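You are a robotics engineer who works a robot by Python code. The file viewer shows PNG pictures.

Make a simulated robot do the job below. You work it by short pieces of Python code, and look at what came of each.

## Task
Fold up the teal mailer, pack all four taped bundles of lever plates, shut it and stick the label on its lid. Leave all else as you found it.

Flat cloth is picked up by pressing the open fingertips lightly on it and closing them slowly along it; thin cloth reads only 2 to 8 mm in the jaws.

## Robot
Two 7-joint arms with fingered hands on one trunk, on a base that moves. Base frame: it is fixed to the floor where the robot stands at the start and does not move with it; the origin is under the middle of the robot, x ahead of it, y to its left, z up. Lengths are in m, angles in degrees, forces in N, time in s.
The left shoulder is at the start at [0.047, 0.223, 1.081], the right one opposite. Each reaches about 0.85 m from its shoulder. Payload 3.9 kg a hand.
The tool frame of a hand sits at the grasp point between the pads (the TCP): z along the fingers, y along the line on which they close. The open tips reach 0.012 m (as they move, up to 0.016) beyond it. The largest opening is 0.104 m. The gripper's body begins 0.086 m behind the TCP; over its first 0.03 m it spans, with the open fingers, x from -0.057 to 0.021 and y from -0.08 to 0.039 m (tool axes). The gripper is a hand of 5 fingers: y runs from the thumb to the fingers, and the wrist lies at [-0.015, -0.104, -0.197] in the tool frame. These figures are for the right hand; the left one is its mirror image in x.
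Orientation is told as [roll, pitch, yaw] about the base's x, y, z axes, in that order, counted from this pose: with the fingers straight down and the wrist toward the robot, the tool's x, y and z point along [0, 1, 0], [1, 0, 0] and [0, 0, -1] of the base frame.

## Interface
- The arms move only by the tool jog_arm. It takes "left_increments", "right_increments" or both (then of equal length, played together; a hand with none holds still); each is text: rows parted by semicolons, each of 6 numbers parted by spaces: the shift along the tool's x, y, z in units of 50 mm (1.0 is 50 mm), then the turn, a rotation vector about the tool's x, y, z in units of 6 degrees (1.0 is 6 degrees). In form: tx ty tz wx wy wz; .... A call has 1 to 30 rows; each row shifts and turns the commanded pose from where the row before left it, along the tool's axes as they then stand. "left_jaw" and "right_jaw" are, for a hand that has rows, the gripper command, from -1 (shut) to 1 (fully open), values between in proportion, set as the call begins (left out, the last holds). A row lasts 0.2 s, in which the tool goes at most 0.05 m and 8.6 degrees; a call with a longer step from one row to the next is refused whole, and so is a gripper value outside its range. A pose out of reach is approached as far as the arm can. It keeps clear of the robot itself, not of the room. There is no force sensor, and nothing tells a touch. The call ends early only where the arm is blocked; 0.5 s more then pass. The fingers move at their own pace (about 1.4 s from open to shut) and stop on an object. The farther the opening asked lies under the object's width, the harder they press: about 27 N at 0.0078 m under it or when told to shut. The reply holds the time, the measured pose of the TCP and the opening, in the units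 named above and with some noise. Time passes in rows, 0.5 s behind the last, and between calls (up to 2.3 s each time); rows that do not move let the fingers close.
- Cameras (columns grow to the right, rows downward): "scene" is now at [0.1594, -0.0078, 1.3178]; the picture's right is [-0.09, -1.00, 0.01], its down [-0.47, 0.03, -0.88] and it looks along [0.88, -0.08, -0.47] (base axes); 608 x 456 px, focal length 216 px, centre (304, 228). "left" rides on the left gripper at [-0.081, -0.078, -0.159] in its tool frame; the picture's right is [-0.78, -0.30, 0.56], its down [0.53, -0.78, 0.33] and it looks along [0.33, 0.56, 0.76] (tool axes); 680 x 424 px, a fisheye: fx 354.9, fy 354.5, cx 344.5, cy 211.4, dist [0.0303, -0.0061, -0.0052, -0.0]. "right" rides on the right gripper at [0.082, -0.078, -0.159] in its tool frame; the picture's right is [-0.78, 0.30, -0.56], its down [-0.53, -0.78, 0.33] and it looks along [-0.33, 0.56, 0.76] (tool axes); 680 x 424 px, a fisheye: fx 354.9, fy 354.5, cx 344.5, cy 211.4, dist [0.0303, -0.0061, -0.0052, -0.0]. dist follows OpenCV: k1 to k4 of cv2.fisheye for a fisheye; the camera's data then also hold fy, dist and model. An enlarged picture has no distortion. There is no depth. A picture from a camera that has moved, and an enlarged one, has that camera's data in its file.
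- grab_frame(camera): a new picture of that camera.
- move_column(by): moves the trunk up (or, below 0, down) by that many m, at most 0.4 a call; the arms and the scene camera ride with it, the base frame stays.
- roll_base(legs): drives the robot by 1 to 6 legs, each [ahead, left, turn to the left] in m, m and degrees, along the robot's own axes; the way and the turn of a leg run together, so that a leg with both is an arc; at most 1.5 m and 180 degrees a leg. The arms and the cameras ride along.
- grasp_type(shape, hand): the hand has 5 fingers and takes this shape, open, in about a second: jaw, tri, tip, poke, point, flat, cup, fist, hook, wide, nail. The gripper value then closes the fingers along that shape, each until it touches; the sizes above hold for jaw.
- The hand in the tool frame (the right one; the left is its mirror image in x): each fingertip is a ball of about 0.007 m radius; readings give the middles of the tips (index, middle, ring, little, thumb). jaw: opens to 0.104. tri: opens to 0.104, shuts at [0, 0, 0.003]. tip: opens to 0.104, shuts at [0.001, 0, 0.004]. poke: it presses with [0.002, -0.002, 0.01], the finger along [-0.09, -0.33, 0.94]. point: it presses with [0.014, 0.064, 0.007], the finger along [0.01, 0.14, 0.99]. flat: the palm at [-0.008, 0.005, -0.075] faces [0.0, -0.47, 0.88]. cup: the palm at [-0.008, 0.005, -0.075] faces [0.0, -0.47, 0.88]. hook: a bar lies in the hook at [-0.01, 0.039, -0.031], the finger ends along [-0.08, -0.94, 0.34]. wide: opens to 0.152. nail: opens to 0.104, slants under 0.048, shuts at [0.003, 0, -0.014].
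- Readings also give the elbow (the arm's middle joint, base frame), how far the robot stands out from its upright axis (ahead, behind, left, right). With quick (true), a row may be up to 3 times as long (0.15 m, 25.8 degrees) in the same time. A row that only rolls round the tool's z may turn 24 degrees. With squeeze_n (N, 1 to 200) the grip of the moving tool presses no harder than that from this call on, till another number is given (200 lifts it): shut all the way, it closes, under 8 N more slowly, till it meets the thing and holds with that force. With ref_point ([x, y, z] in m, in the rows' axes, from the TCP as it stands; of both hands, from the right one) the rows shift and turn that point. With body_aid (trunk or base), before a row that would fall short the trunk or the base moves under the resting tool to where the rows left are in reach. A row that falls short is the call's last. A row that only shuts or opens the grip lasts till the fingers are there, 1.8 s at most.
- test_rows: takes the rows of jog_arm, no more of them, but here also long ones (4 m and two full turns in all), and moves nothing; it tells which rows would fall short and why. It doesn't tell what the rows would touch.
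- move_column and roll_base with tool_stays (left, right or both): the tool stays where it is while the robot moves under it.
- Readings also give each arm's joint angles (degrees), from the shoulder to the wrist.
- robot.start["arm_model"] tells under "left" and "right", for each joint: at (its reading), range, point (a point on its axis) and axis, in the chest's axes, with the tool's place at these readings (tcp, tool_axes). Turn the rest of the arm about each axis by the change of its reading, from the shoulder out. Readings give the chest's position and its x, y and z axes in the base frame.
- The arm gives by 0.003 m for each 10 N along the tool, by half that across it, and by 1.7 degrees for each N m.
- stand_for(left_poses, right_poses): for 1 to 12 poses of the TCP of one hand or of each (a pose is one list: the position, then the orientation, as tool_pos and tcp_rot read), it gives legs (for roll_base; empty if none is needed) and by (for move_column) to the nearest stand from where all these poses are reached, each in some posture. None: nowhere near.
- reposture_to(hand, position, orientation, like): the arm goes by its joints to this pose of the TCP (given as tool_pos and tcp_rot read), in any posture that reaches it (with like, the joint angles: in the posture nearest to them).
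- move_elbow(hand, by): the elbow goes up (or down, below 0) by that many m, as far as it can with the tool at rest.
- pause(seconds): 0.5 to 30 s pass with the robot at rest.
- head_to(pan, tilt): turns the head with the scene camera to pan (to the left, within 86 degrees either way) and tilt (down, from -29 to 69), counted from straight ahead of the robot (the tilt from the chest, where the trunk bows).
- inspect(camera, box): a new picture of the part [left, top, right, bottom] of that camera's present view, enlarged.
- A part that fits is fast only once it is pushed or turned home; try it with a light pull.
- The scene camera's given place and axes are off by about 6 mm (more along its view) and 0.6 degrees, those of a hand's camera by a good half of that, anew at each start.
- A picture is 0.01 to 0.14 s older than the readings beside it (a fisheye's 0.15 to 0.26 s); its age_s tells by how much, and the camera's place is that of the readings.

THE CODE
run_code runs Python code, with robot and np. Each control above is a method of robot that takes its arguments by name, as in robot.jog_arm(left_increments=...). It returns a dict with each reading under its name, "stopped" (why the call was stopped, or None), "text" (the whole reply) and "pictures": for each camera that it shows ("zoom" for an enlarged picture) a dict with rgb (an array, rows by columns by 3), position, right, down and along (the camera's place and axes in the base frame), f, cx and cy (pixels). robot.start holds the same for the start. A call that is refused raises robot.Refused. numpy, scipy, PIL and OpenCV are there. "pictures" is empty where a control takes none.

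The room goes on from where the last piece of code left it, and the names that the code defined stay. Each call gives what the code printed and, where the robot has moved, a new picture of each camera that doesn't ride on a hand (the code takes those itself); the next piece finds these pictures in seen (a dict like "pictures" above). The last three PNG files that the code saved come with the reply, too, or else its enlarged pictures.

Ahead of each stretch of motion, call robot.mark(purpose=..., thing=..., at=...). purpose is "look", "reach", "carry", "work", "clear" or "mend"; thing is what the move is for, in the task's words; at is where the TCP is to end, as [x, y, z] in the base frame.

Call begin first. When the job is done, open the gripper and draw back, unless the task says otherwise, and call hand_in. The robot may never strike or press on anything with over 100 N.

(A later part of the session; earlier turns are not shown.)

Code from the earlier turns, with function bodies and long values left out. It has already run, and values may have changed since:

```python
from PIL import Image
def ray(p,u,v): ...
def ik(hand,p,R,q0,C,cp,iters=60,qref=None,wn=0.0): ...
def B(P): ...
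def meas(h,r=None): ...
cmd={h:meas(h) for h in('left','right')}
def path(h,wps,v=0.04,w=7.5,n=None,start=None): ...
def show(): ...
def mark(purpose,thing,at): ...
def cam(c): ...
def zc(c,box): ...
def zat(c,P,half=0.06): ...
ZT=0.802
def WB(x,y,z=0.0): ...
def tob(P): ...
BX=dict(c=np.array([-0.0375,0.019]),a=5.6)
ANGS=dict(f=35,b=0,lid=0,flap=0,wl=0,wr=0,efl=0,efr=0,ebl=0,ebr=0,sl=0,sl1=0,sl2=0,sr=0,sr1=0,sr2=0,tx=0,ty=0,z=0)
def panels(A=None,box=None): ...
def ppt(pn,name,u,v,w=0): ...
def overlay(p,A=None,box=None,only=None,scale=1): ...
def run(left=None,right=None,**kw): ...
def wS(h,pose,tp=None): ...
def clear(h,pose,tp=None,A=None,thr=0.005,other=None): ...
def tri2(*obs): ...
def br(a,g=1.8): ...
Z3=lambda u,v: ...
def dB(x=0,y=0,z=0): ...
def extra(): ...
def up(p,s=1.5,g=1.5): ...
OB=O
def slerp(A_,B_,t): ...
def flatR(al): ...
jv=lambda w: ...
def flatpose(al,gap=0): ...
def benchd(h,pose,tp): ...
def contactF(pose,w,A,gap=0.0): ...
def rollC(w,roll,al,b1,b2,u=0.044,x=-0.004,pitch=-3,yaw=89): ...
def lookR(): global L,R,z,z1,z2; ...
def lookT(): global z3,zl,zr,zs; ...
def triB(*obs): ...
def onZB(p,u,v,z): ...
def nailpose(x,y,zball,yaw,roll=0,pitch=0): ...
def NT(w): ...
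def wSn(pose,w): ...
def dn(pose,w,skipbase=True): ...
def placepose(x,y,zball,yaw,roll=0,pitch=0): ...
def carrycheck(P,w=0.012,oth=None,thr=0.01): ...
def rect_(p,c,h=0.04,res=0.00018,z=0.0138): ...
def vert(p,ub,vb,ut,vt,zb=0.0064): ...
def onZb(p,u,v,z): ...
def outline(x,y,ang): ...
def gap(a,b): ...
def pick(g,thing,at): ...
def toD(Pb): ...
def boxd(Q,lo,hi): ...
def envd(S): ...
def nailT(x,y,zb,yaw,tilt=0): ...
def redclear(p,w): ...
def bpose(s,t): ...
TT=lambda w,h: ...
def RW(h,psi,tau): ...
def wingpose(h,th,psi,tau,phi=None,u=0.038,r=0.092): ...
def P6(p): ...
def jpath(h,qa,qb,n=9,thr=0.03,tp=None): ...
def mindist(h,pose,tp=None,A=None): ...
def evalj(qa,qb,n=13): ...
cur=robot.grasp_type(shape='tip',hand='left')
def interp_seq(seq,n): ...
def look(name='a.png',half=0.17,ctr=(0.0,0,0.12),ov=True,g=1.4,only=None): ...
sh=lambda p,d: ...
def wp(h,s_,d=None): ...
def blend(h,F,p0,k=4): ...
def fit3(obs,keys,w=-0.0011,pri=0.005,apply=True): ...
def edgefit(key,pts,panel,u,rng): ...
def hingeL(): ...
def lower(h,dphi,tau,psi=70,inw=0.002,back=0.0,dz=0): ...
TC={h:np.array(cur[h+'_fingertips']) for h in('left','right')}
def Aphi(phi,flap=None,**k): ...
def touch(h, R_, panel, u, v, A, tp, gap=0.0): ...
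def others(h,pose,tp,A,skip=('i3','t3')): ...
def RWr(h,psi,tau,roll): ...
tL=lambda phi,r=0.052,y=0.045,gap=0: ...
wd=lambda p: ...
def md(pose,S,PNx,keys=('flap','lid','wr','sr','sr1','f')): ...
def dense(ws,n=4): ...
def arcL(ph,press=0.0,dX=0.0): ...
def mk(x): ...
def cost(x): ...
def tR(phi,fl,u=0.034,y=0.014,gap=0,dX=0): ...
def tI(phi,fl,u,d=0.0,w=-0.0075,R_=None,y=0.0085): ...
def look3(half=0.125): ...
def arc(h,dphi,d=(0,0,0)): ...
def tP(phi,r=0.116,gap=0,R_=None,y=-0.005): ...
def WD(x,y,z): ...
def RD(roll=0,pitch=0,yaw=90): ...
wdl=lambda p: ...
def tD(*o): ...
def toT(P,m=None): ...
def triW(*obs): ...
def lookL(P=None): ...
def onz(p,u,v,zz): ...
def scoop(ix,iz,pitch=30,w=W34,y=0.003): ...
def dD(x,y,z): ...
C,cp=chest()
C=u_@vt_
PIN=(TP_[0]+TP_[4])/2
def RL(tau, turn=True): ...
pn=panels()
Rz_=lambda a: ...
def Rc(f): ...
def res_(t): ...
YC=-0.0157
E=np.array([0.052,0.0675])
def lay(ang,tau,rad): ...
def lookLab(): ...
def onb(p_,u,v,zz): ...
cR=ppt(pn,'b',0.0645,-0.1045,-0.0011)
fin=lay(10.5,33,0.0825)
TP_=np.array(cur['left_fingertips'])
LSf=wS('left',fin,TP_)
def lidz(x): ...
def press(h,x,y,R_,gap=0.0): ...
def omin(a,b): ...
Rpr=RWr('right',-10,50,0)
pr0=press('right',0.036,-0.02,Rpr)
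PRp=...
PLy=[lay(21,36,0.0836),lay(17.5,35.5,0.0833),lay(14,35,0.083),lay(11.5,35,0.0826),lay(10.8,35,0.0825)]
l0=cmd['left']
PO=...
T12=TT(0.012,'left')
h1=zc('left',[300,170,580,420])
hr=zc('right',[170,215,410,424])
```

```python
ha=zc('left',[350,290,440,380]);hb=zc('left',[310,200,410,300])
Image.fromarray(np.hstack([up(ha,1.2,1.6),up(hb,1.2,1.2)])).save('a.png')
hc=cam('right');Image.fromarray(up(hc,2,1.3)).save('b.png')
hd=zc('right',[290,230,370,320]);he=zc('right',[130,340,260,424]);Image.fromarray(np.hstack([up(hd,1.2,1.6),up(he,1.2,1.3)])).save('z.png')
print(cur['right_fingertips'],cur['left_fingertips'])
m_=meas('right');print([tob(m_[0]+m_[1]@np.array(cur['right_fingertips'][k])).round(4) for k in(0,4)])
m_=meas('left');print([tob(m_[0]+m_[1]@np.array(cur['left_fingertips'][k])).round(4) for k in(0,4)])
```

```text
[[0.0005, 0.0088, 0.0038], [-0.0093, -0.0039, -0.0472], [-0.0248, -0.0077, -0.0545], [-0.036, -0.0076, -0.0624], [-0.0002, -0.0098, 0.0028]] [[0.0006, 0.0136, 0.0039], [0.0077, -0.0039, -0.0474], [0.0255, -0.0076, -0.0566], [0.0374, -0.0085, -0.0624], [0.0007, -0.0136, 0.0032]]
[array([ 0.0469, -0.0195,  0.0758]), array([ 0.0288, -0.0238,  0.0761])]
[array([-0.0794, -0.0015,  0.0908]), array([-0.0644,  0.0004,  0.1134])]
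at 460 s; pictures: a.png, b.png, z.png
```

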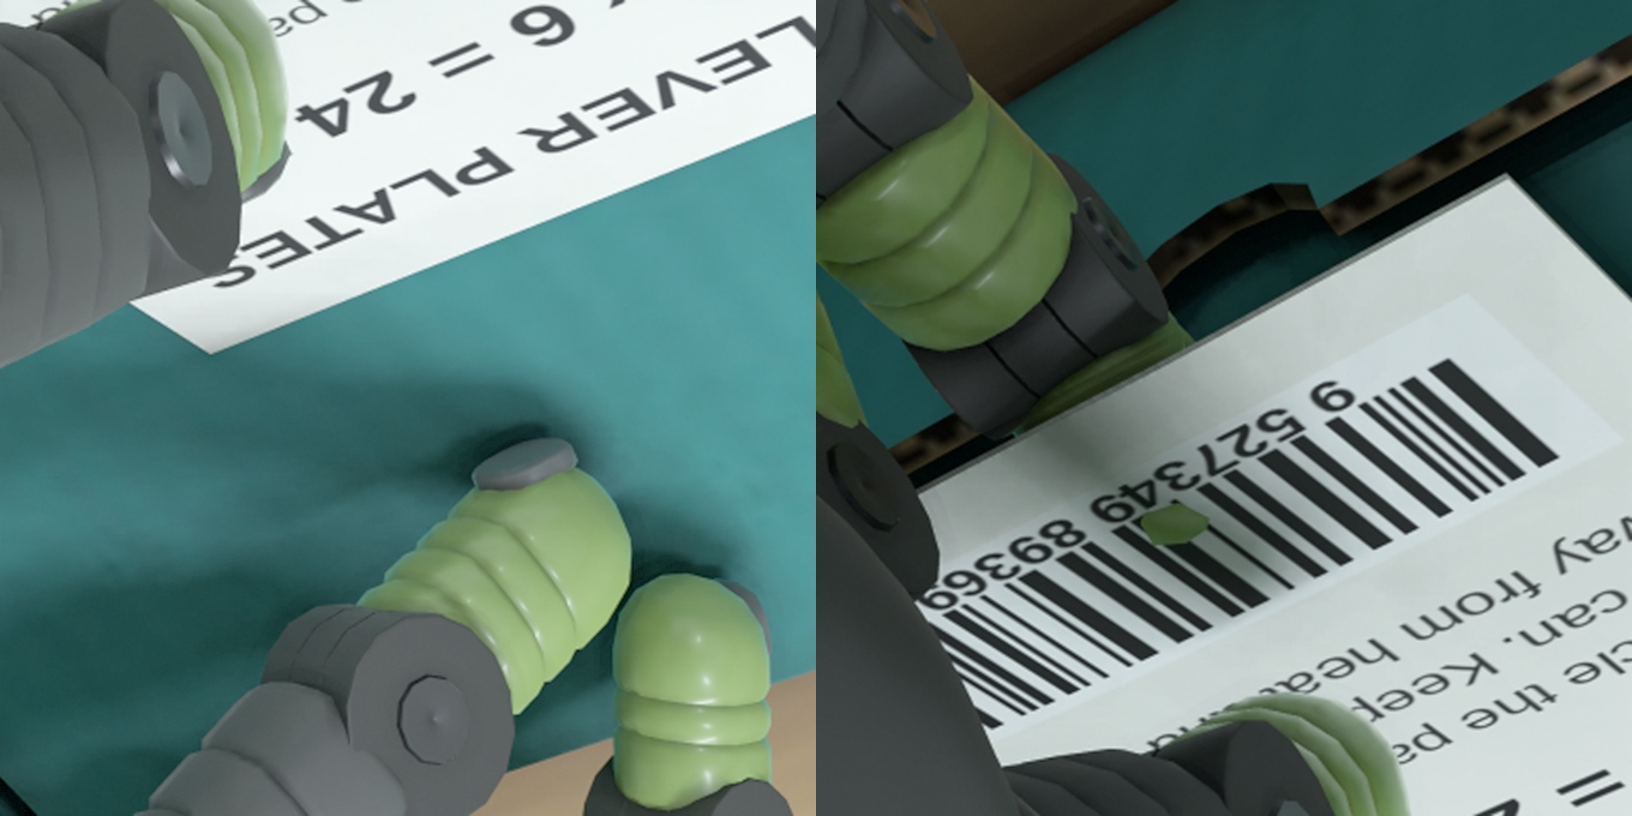

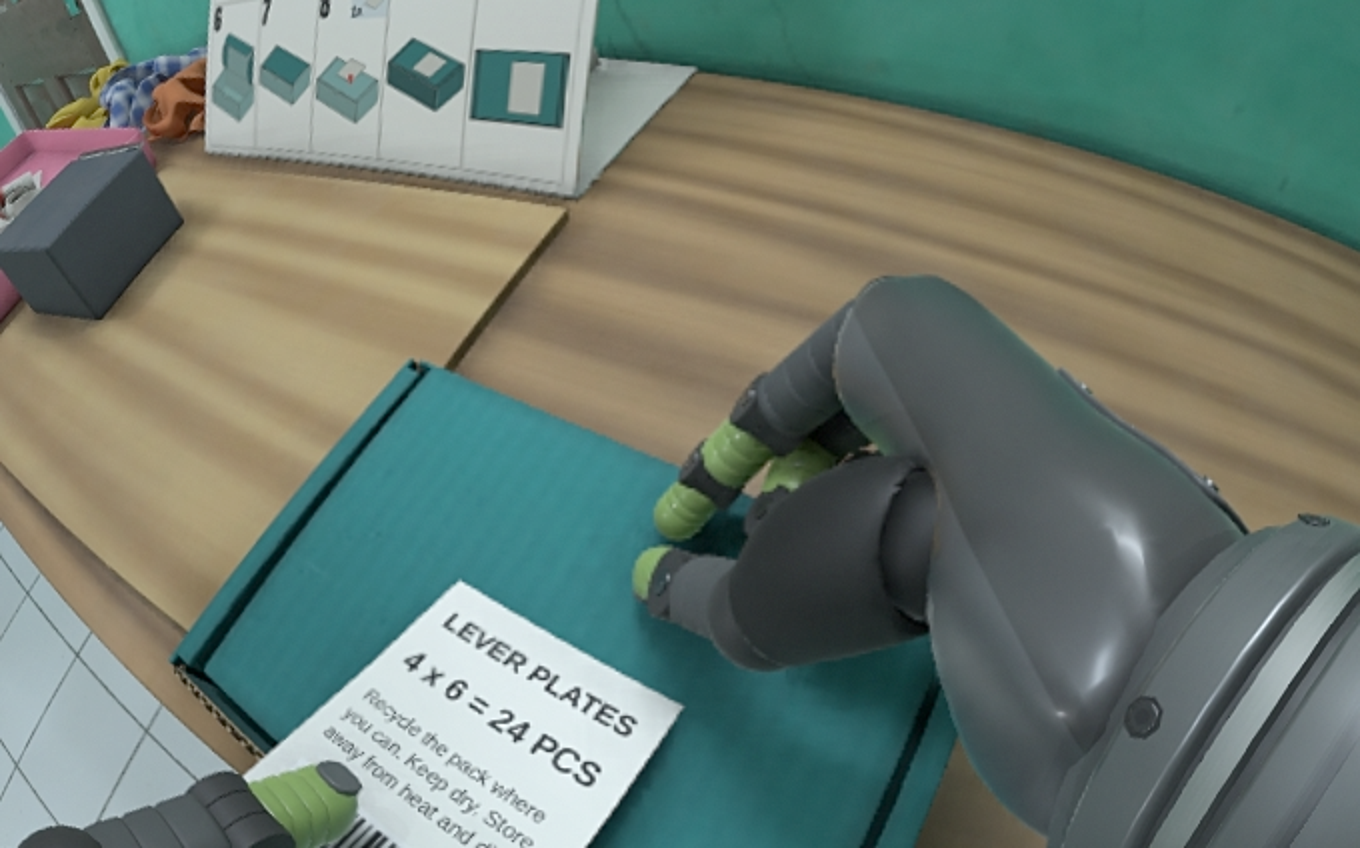

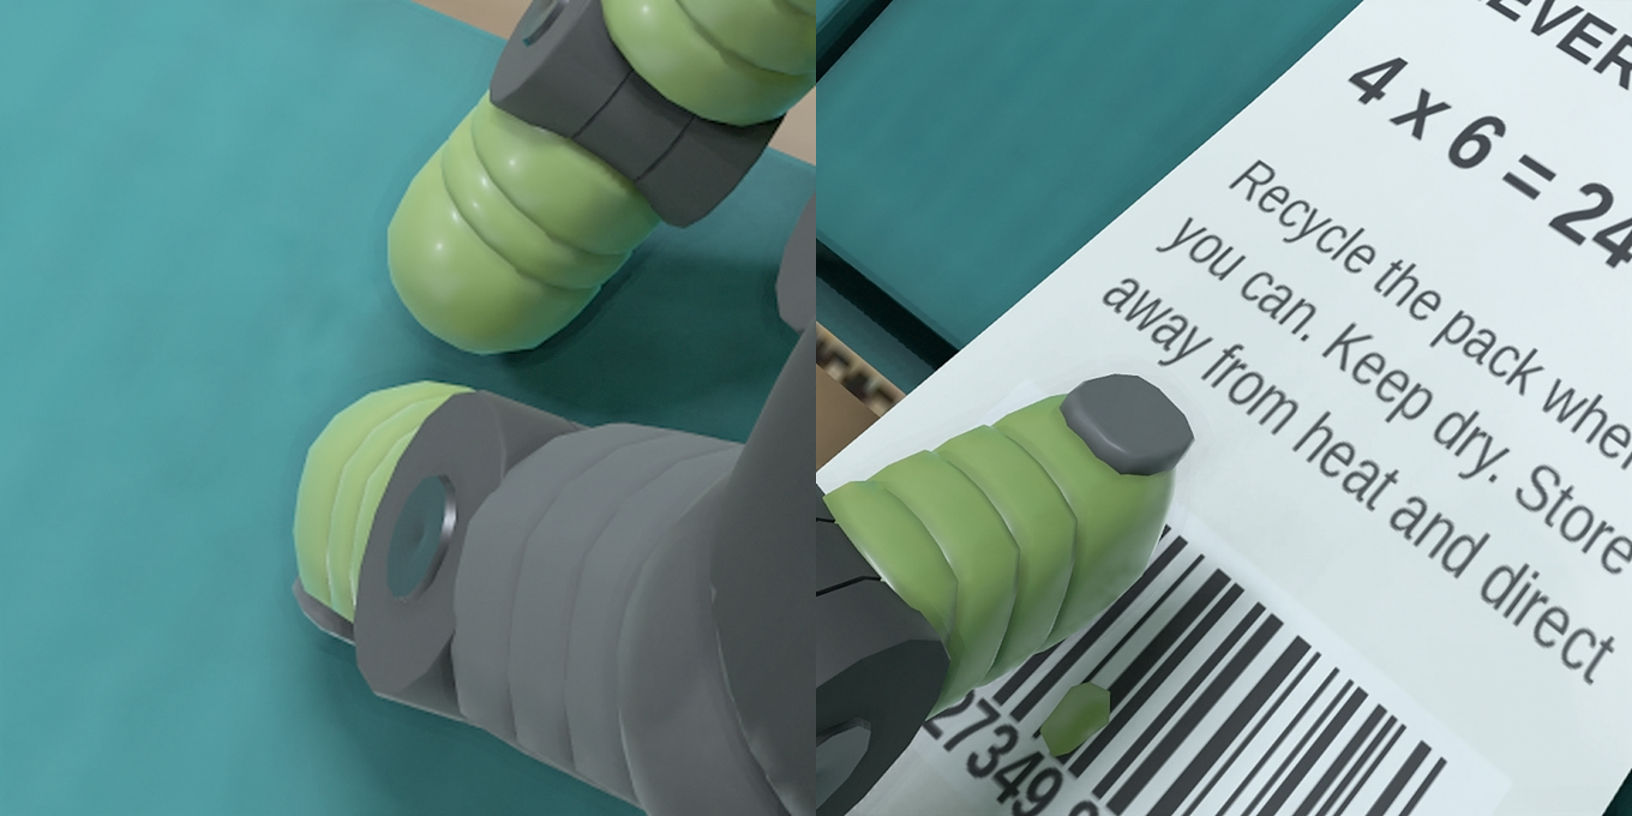

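```python
BX['c']=B(WB(-0.004,0))[:2]
l0=cmd['left'];r0=cmd['right']
t0=lay(44.5,42,0.084);pre2=(t0[0]+dB(-0.002,0,0.012),t0[1])
PU=[l0]*3+path('left',[(l0[0]+dB(0.008,-0.002,0.028),slerp(l0[1],t0[1],0.7)),pre2],v=0.016)
rw=press('right',0.028,-0.085,Rpr,0.03)
PRu=path('right',[sh(r0,dB(0,-0.008,0.014)),rw],v=0.02)
print([tob(p_[0]+p_[1]@PIN).round(3) for p_ in PU[2:]])
mark('mend','label',lay(11,35,0.0825)[0])
run(left=PU,right=PRu,left_jaw=-1,squeeze_n=7,quiet=True);show();print(cur['left_fingertips'])
h1=zc('left',[270,170,520,420]);Image.fromarray(up(h1,1.6,1.1)).save('a.png')
z=zat('scene',WB(0.0,-0.01,0.075),0.12);Image.fromarray(up(z,2,1.3)).save('z.png')
hr=cam('right');Image.fromarray(up(hr,2,1.3)).save('b.png')
```

```text
[array([-0.068,  0.002,  0.103]), array([-0.067,  0.002,  0.111]), array([-0.063,  0.001,  0.126]), array([-0.058, -0.   ,  0.132]), array([-0.048, -0.003,  0.135]), array([-0.035, -0.007,  0.137]), array([-0.019, -0.013,  0.138]), array([-0.01 , -0.016,  0.138])]
left B [-0.1021  0.115   0.1377] err mm [ 1.1 -0.  -1.8] deg 0.1 w 0.0024 q [83.3, -8.2, -87.4, 83.0, 69.9, -90.4, -85.4] elb [-0.17  0.42  0.34]
right B [-0.0658  0.0397  0.1107] err mm [ 0.7 -2.1  2.6] deg 0.3 w 0.0046 q [31.7, 58.6, -35.0, 103.3, 87.0, -47.6, 24.0] elb [-0.44 -0.21  0.23]
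[[-0.0008, 0.0061, 0.0029], [0.008, -0.0024, -0.0579], [0.0254, -0.0048, -0.0666], [0.0373, -0.0059, -0.0712], [0.0, -0.0052, 0.0019]]
at 462 s; pictures: scene, a.png, z.png, b.png
```

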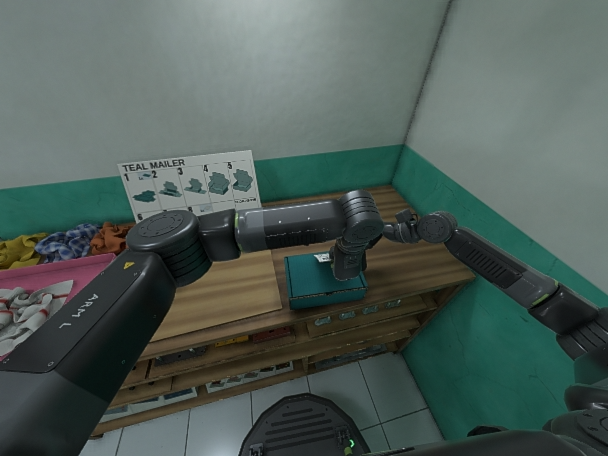

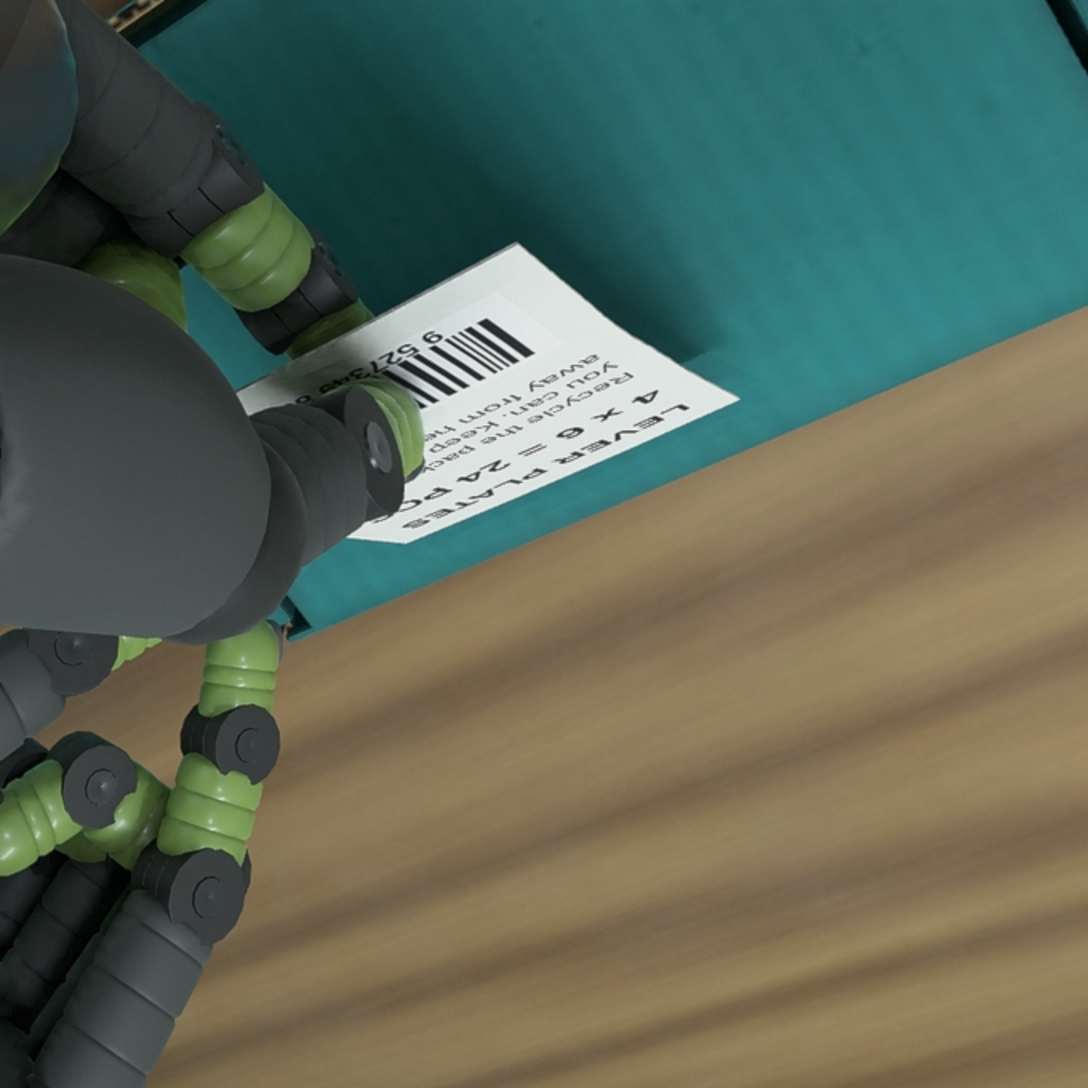

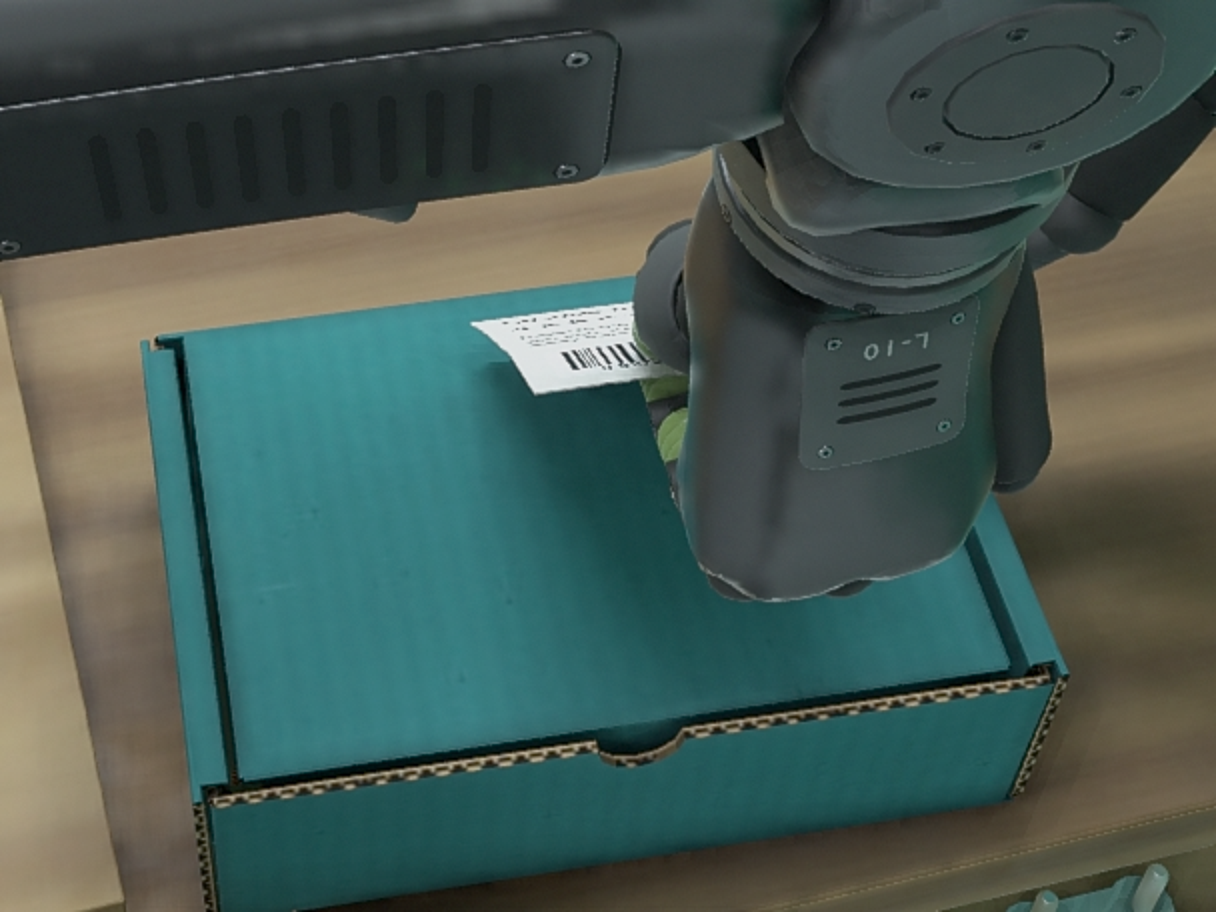

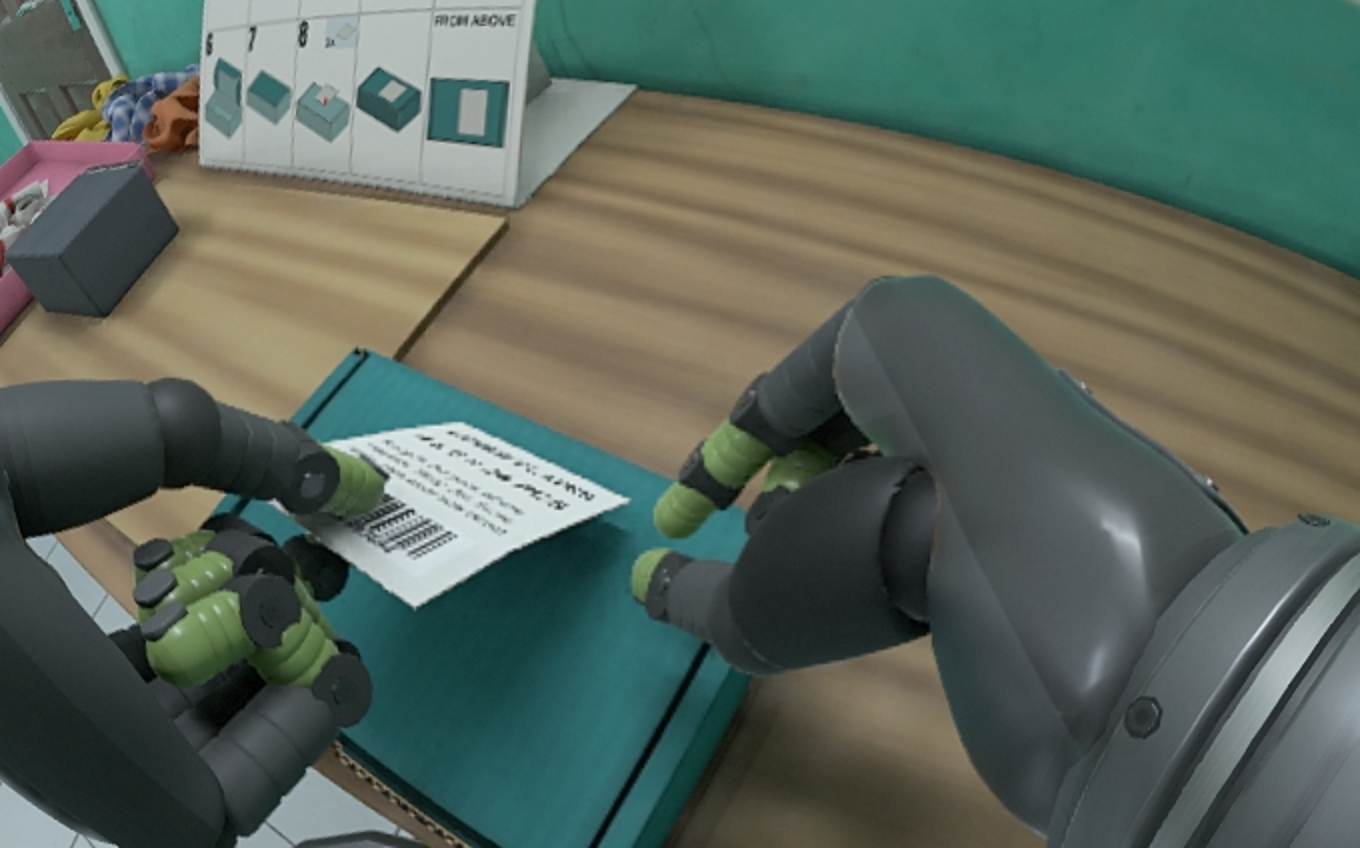

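```python
print(BX); print(TC); print(PIN); print(E,YC)
show()
```

```text
{'c': array([-0.0891,  0.1307]), 'a': np.float64(-4.07443409806351)}
{'left': array([[-0.0021,  0.0044,  0.0042],
       [ 0.0087, -0.0024, -0.0584],
       [ 0.0257, -0.0036, -0.0645],
       [ 0.0368, -0.0047, -0.07  ],
       [ 0.0003, -0.0069,  0.0017]]), 'right': array([[ 0.0005,  0.0088,  0.0038],
       [-0.0093, -0.0039, -0.0472],
       [-0.0248, -0.0077, -0.0545],
       [-0.036 , -0.0076, -0.0624],
       [-0.0002, -0.0098,  0.0028]])}
[-0.0009 -0.0012  0.0029]
[0.052  0.0675] -0.0157
left B [-0.1021  0.115   0.1377] err mm [ 1.1 -0.  -1.8] deg 0.1 w 0.0024 q [83.3, -8.2, -87.4, 83.0, 69.9, -90.4, -85.4] elb [-0.17  0.42  0.34]
right B [-0.0658  0.0397  0.1107] err mm [ 0.7 -2.1  2.6] deg 0.3 w 0.0046 q [31.7, 58.6, -35.0, 103.3, 87.0, -47.6, 24.0] elb [-0.44 -0.21  0.23]
at 462 s; pictures: none, as the robot has not moved
```

```python
print(Rpr, pre2)
h1,z,hr=lookLab()
print(cur['left_fingertips'],cur['right_fingertips'])
```

```text
[[-0.2823  0.9296 -0.2369]
 [ 0.7121  0.3685  0.5975]
 [ 0.6428  0.     -0.766 ]] (array([0.6205, 0.1332, 0.9415]), array([[ 0.249 , -0.6389,  0.7279],
       [-0.967 , -0.2062,  0.1498],
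       [ 0.0544, -0.7411, -0.6691]]))
[[-0.0008, 0.0061, 0.0029], [0.008, -0.0024, -0.0579], [0.0254, -0.0048, -0.0666], [0.0373, -0.0059, -0.0712], [0.0, -0.0052, 0.0019]] [[0.0005, 0.0088, 0.0038], [-0.0093, -0.0039, -0.0472], [-0.0248, -0.0077, -0.0545], [-0.036, -0.0076, -0.0624], [-0.0002, -0.0098, 0.0028]]
at 462 s; pictures: a.png, z.png, b.png
```

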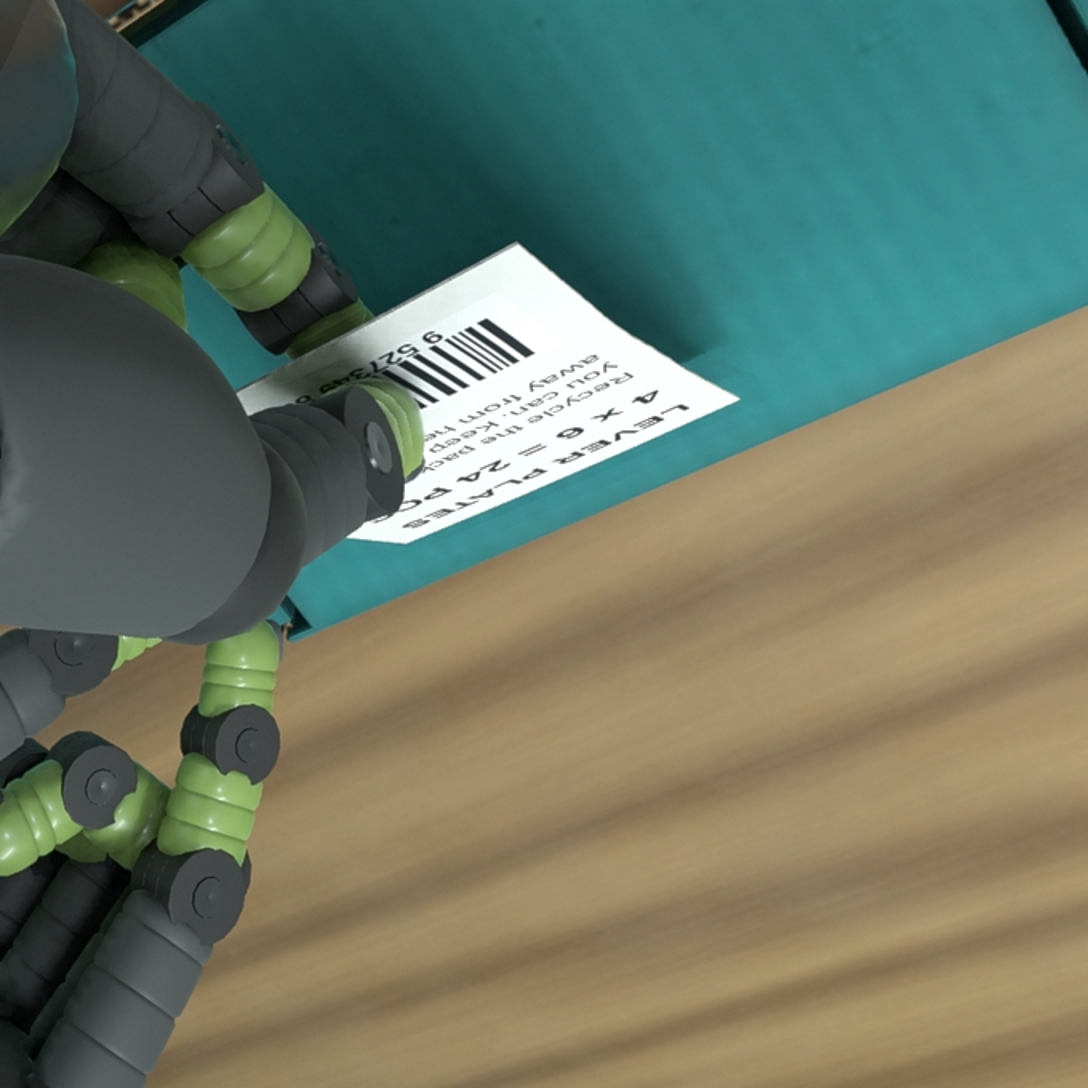

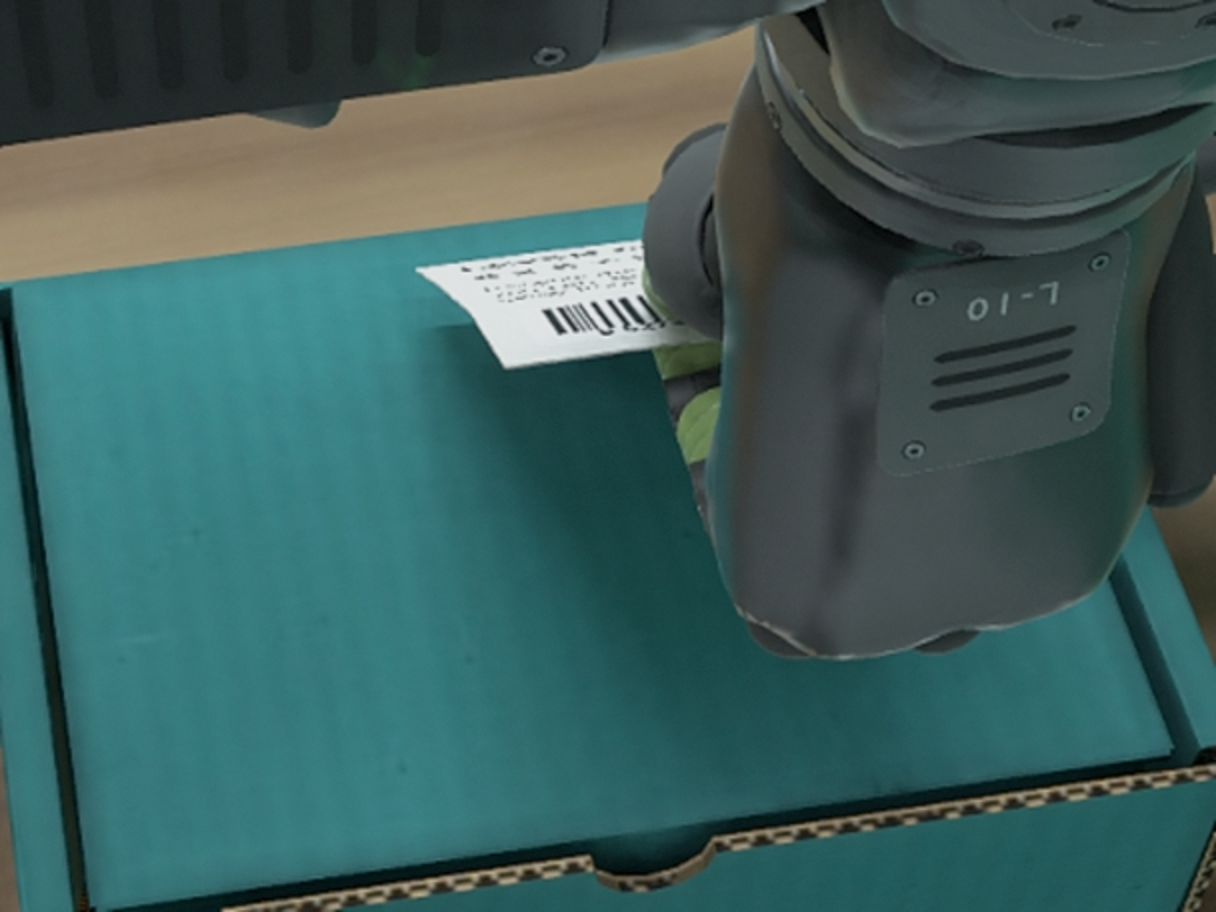

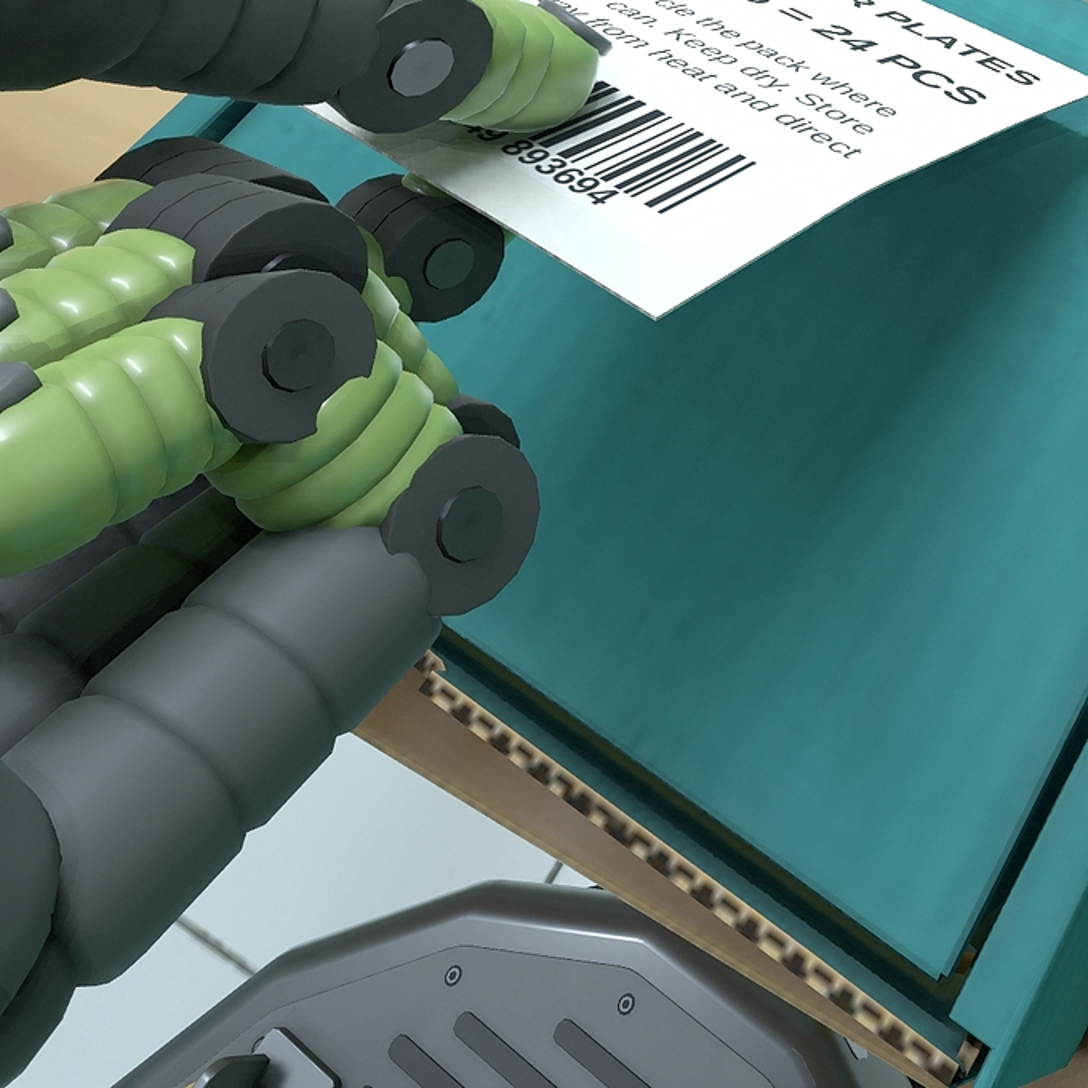

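```python
z=zat('scene',WB(0.0,0,0.06),0.125)
Image.fromarray(up(z,2,1.6)).save('a.png')
Image.fromarray(overlay({**z,'rgb':br(z['rgb'],1.7)},only=['lid','f','wl','wr','b'],scale=2)).save('z.png')
print(z['rgb'].shape, ANGS)
pn=panels(ANGS)
for k in ['lid','f','b']: print(k,np.round(pn[k][1],4).tolist())
```

```text
(456, 608, 3) {'f': np.float64(88.8808227194623), 'b': np.float64(90.88480378892295), 'lid': np.float64(90.51724145081728), 'flap': 88, 'wl': np.float64(91.9830858947541), 'wr': np.float64(90.20353155586442), 'efl': 90, 'efr': 90, 'ebl': 90, 'ebr': 90, 'sl': 89.5, 'sl1': 87, 'sl2': 93, 'sr': 89.5, 'sr1': 90, 'sr2': 90, 'tx': 0, 'ty': 0, 'z': 0}
lid [[0.0, -0.097], [0.133, -0.097], [0.133, 0.097], [0.0, 0.097]]
f [[0.0, -0.1045], [0.0645, -0.1045], [0.0645, 0.1045], [0.0, 0.1045]]
b [[0.0, -0.1045], [0.0645, -0.1045], [0.0645, 0.1045], [0.0, 0.1045]]
at 462 s; pictures: a.png, z.png
```

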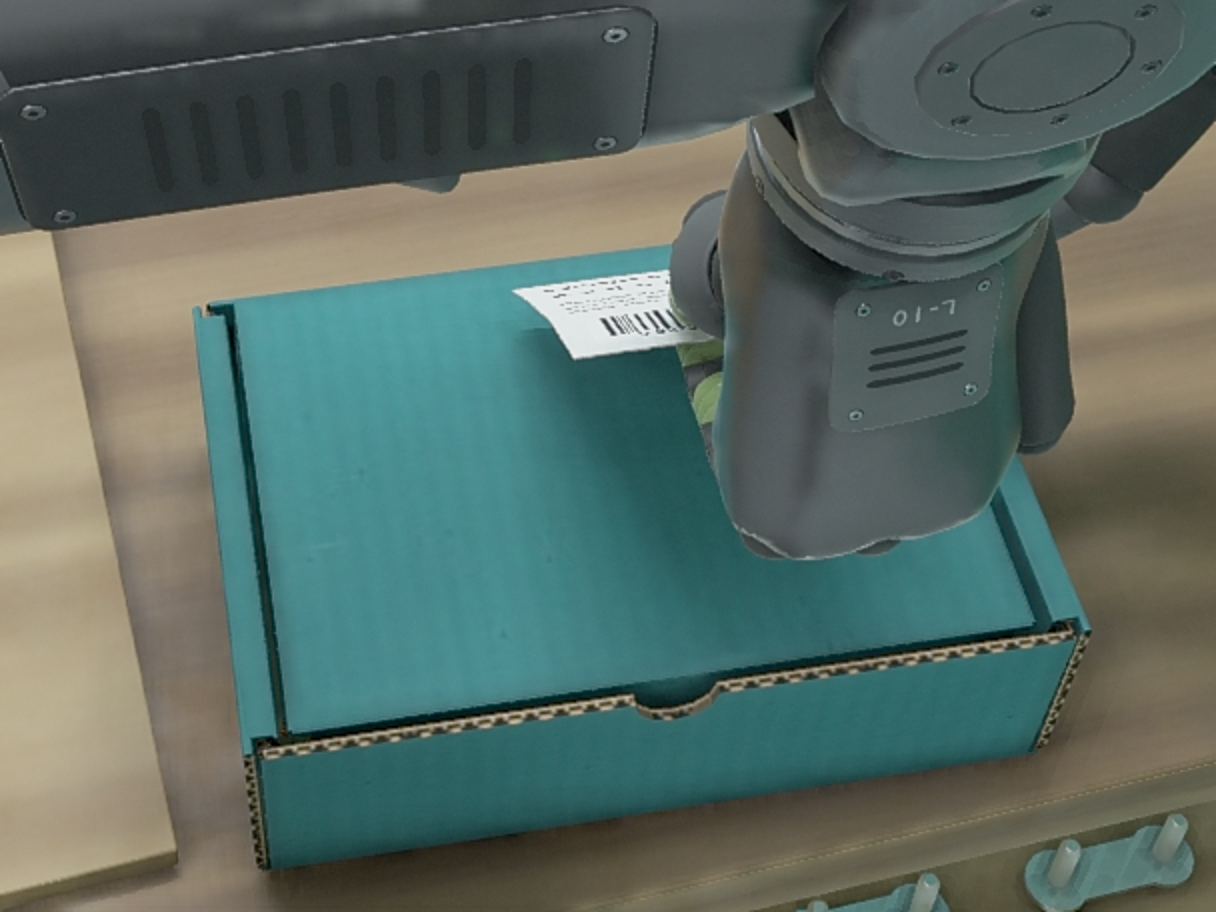

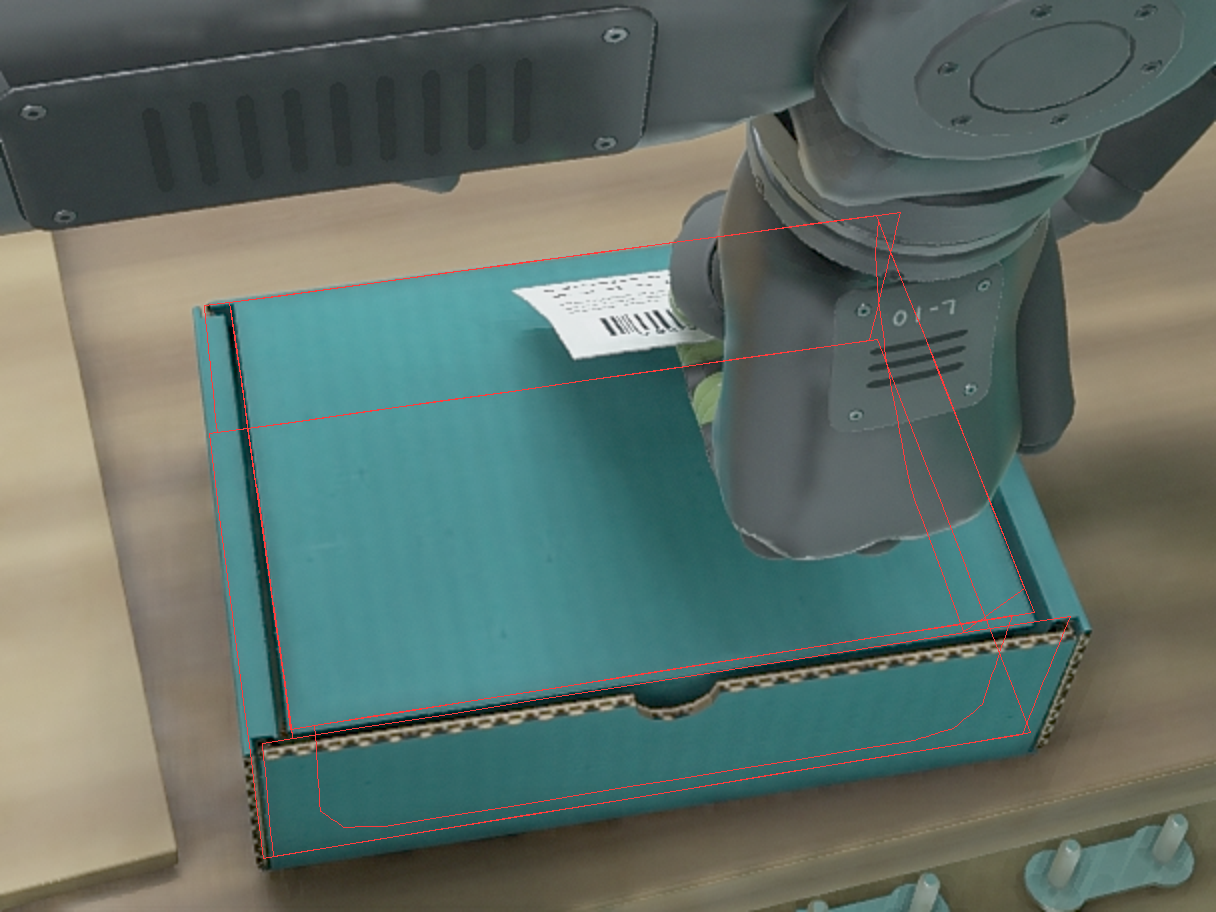

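```python
pn=panels(ANGS)
for k,a,b in [('b',0.0645,0.1045),('f',0.0645,0.1045),('lid',0.133,0.097)]: print(k,tob(ppt(pn,k,a,b)).round(4))
sb=np.sign(tob(ppt(pn,'b',0.0645,0.1045))[1]);sf=np.sign(tob(ppt(pn,'f',0.0645,0.1045))[1]);sl_=np.sign(tob(ppt(pn,'lid',0.133,0.097))[1])
obs=OB(z,2,[(207,304,'b',0.0645,sb*0.1045),(263,754,'f',0.0645,sf*0.1045),(1072,633,'f',0.0645,-sf*0.1045),(289,735,'lid',0.133,sl_*0.097),(1034,624,'lid',0.133,-sl_*0.097)])
BXold=dict(BX);Aold=dict(ANGS)
fit3(obs,['f','b','lid'],pri=0.3)
print(BX)
Image.fromarray(overlay({**z,'rgb':br(z['rgb'],1.7)},only=['lid','f','b'],scale=2)).save('z.png')
pn=panels(ANGS)
for u in (0,0.066,0.133): print(tob(ppt(pn,'lid',u,0,-0.0011)).round(4), tob(ppt(pn,'lid',u,0,0.0011)).round(4))
```

```text
b [0.0675 0.1045 0.0667]
f [-0.0698 -0.1045  0.0667]
lid [-0.0655  0.097   0.0634]
shift [-1.   0.  -0.6] {'f': 87.578, 'b': 91.421, 'lid': 91.075} res [0.2 0.5 0.6 0.1 0.1]
{'c': array([-0.0901,  0.1308]), 'a': np.float64(-4.625406955995027)}
[ 0.0669 -0.      0.0678] [0.0669 0.     0.0656]
[ 0.0009 -0.      0.0649] [0.001  0.     0.0627]
[-0.066 -0.     0.062] [-0.0659 -0.      0.0598]
at 462 s; pictures: z.png
```

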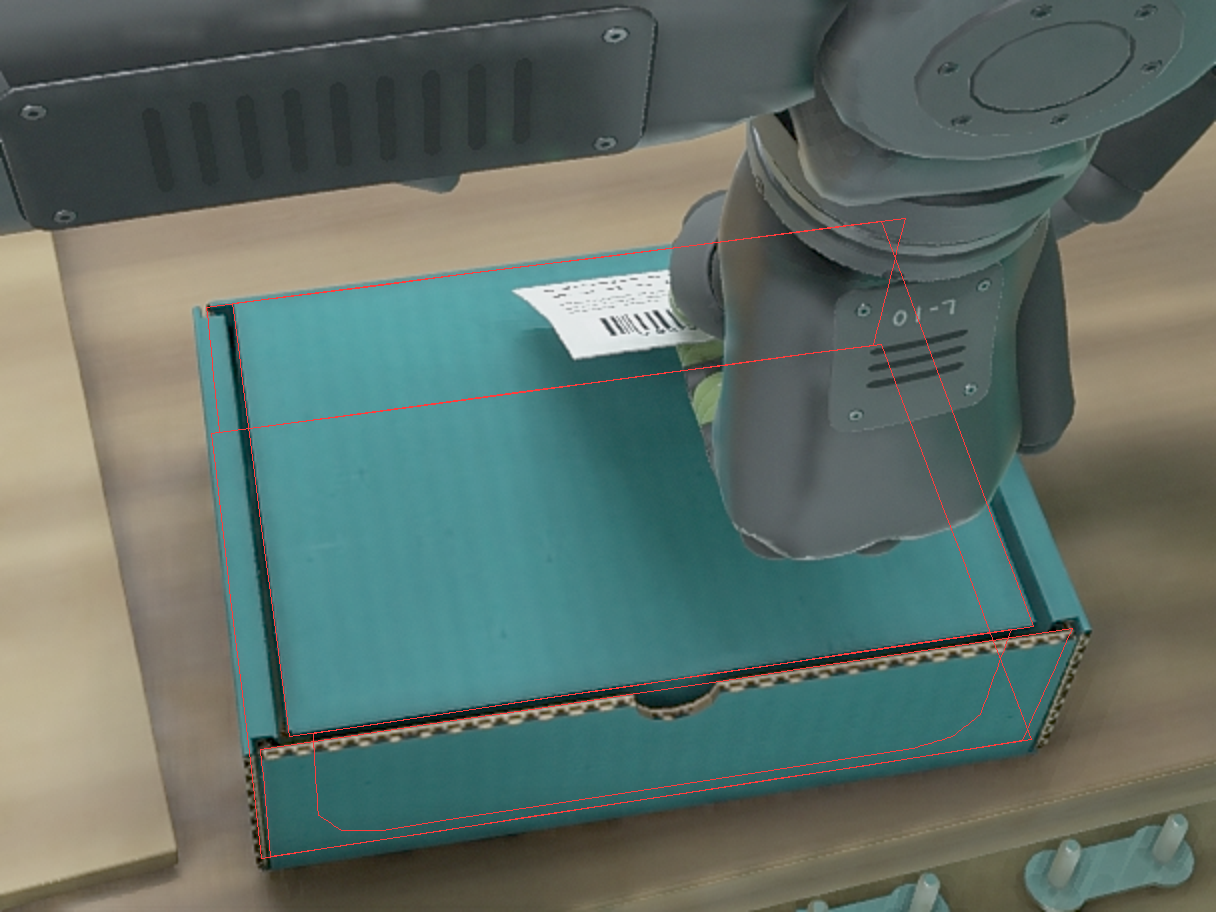

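```python
print(tri2((z,1034/2,624/2),(hr,944/1.6,976/1.6)))
print('front wall top right',tri2((z,1072/2,633/2),(hr,957/1.6,1078/1.6)))
print(tob(h1['position']).round(3),tob(hr['position']).round(3),tob(z['position']).round(3))
# label free-edge corners
z0=zat('scene',WB(0.0,-0.01,0.075),0.085)
print('label far-left',tri2((z0,416/2,269/2),(h1,740/1.6,400/1.6)))
print('label near-left',tri2((z0,506/2,369/2),(h1,518/1.6,242/1.6)))
print('label near-right (ray on z .147)',onb(hr,655/1.6,318/1.6,0.147))
print('pinch',tob(meas('left')[0]+meas('left')[1]@PIN))
for zz in (0.072,0.076,0.08): print(zz,onb(h1,740/1.6,400/1.6,zz).round(4),onb(h1,408/1.6,543/1.6,zz).round(4))
```

```text
(array([-0.0659, -0.0975,  0.0613]), [np.float64(0.4), np.float64(0.4)])
front wall top right (array([-0.0725, -0.105 ,  0.0655]), [np.float64(1.0), np.float64(1.0)])
[-0.083  0.066  0.296] [-0.039 -0.142  0.282] [-0.346  0.111  0.594]
label far-left (array([0.0637, 0.016 , 0.0585]), [np.float64(0.5), np.float64(0.5)])
label near-left (array([-0.0211,  0.0194,  0.1385]), [np.float64(0.7), np.float64(0.7)])
label near-right (ray on z .147) [-0.0245 -0.0562  0.147 ]
pinch [-0.0077 -0.0157  0.1366]
0.072 [0.0552 0.0194 0.072 ] [ 0.0542 -0.0583  0.072 ]
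0.076 [0.0527 0.0202 0.076 ] [ 0.0517 -0.0561  0.076 ]
0.08 [0.0503 0.0211 0.08  ] [ 0.0493 -0.0538  0.08  ]
at 462 s; pictures: 1324_zoom.png
```

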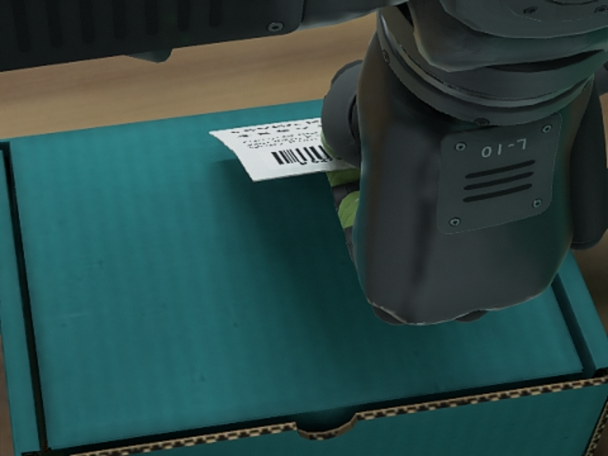

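```python
lidz=lambda x:0.0648+0.046*x
E[:]=[0.054,0.0665];YC=-0.0165
seq=[lay(44.5,42,0.084),lay(39,41,.084),lay(32,39,.084),lay(26,37,.0838),lay(23,36,.0837),lay(19,35.5,.0835),lay(15.5,35,.0832)]
for p in seq: print(tob(p[0]).round(4),clear('left',p,thr=0.015))
tpo=np.array(cur['left_fingertips']);tpo2=tpo.copy();tpo2[0,1]+=0.008;tpo2[0,2]+=0.002;tpo2[4,1]-=0.004
print('opened',clear('left',seq[-1],tpo2,thr=0.015))
for x in (0.02,0.025,0.03,0.035):
    pr=press('right',x,-0.02,Rpr,-0.004)
    print(x,omin(wS('right',pr),wS('left',seq[-1])),wd(pr))
b=TC['right'][[0,4]]@Rpr.T;pr=press('right',0.03,-0.02,Rpr,0)
print([tob(pr[0]+q).round(4) for q in b])
print(run(left=seq,test=True))
```

```text
[-0.0089 -0.0175  0.1265] []
[-0.0143 -0.0175  0.1204] []
[-0.0203 -0.0175  0.112 ] []
[-0.0244 -0.0175  0.1041] []
[-0.0261 -0.0175  0.1   ] []
[-0.028  -0.0175  0.0944] []
[-0.0293 -0.0175  0.0895] ['f-m1 11', 'f-m2 11', 'lid-i3 11', 'lid-m1 15']
opened ['f-m1 11', 'f-m2 11', 'lid-i3 4', 'lid-i2 11']
0.02 (19, 't2', 't3') 0.41523427292294113
0.025 (23, 't2', 't3') 0.41959950186787015
0.03 (27, 't2', 't3') 0.4239788772164081
0.035 (32, 't2', 't3') 0.4283719650999668
[array([ 0.039 , -0.0177,  0.0737]), array([ 0.021 , -0.0223,  0.074 ])]
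left n 7 end q [ 79.  -8. -95.  88.  59. -86. -78.] maxerr 0.0002 q6min -89.0 elbow Y min 0.415 z min 0.313
every row is in reach
left fingertips at the last pose, as now bent (base frame): [[0.602, 0.129, 0.883], [0.56, 0.112, 0.925], [0.559, 0.095, 0.933], [0.558, 0.082, 0.938], [0.608, 0.13, 0.893]]
None
at 462 s; pictures: scene
```

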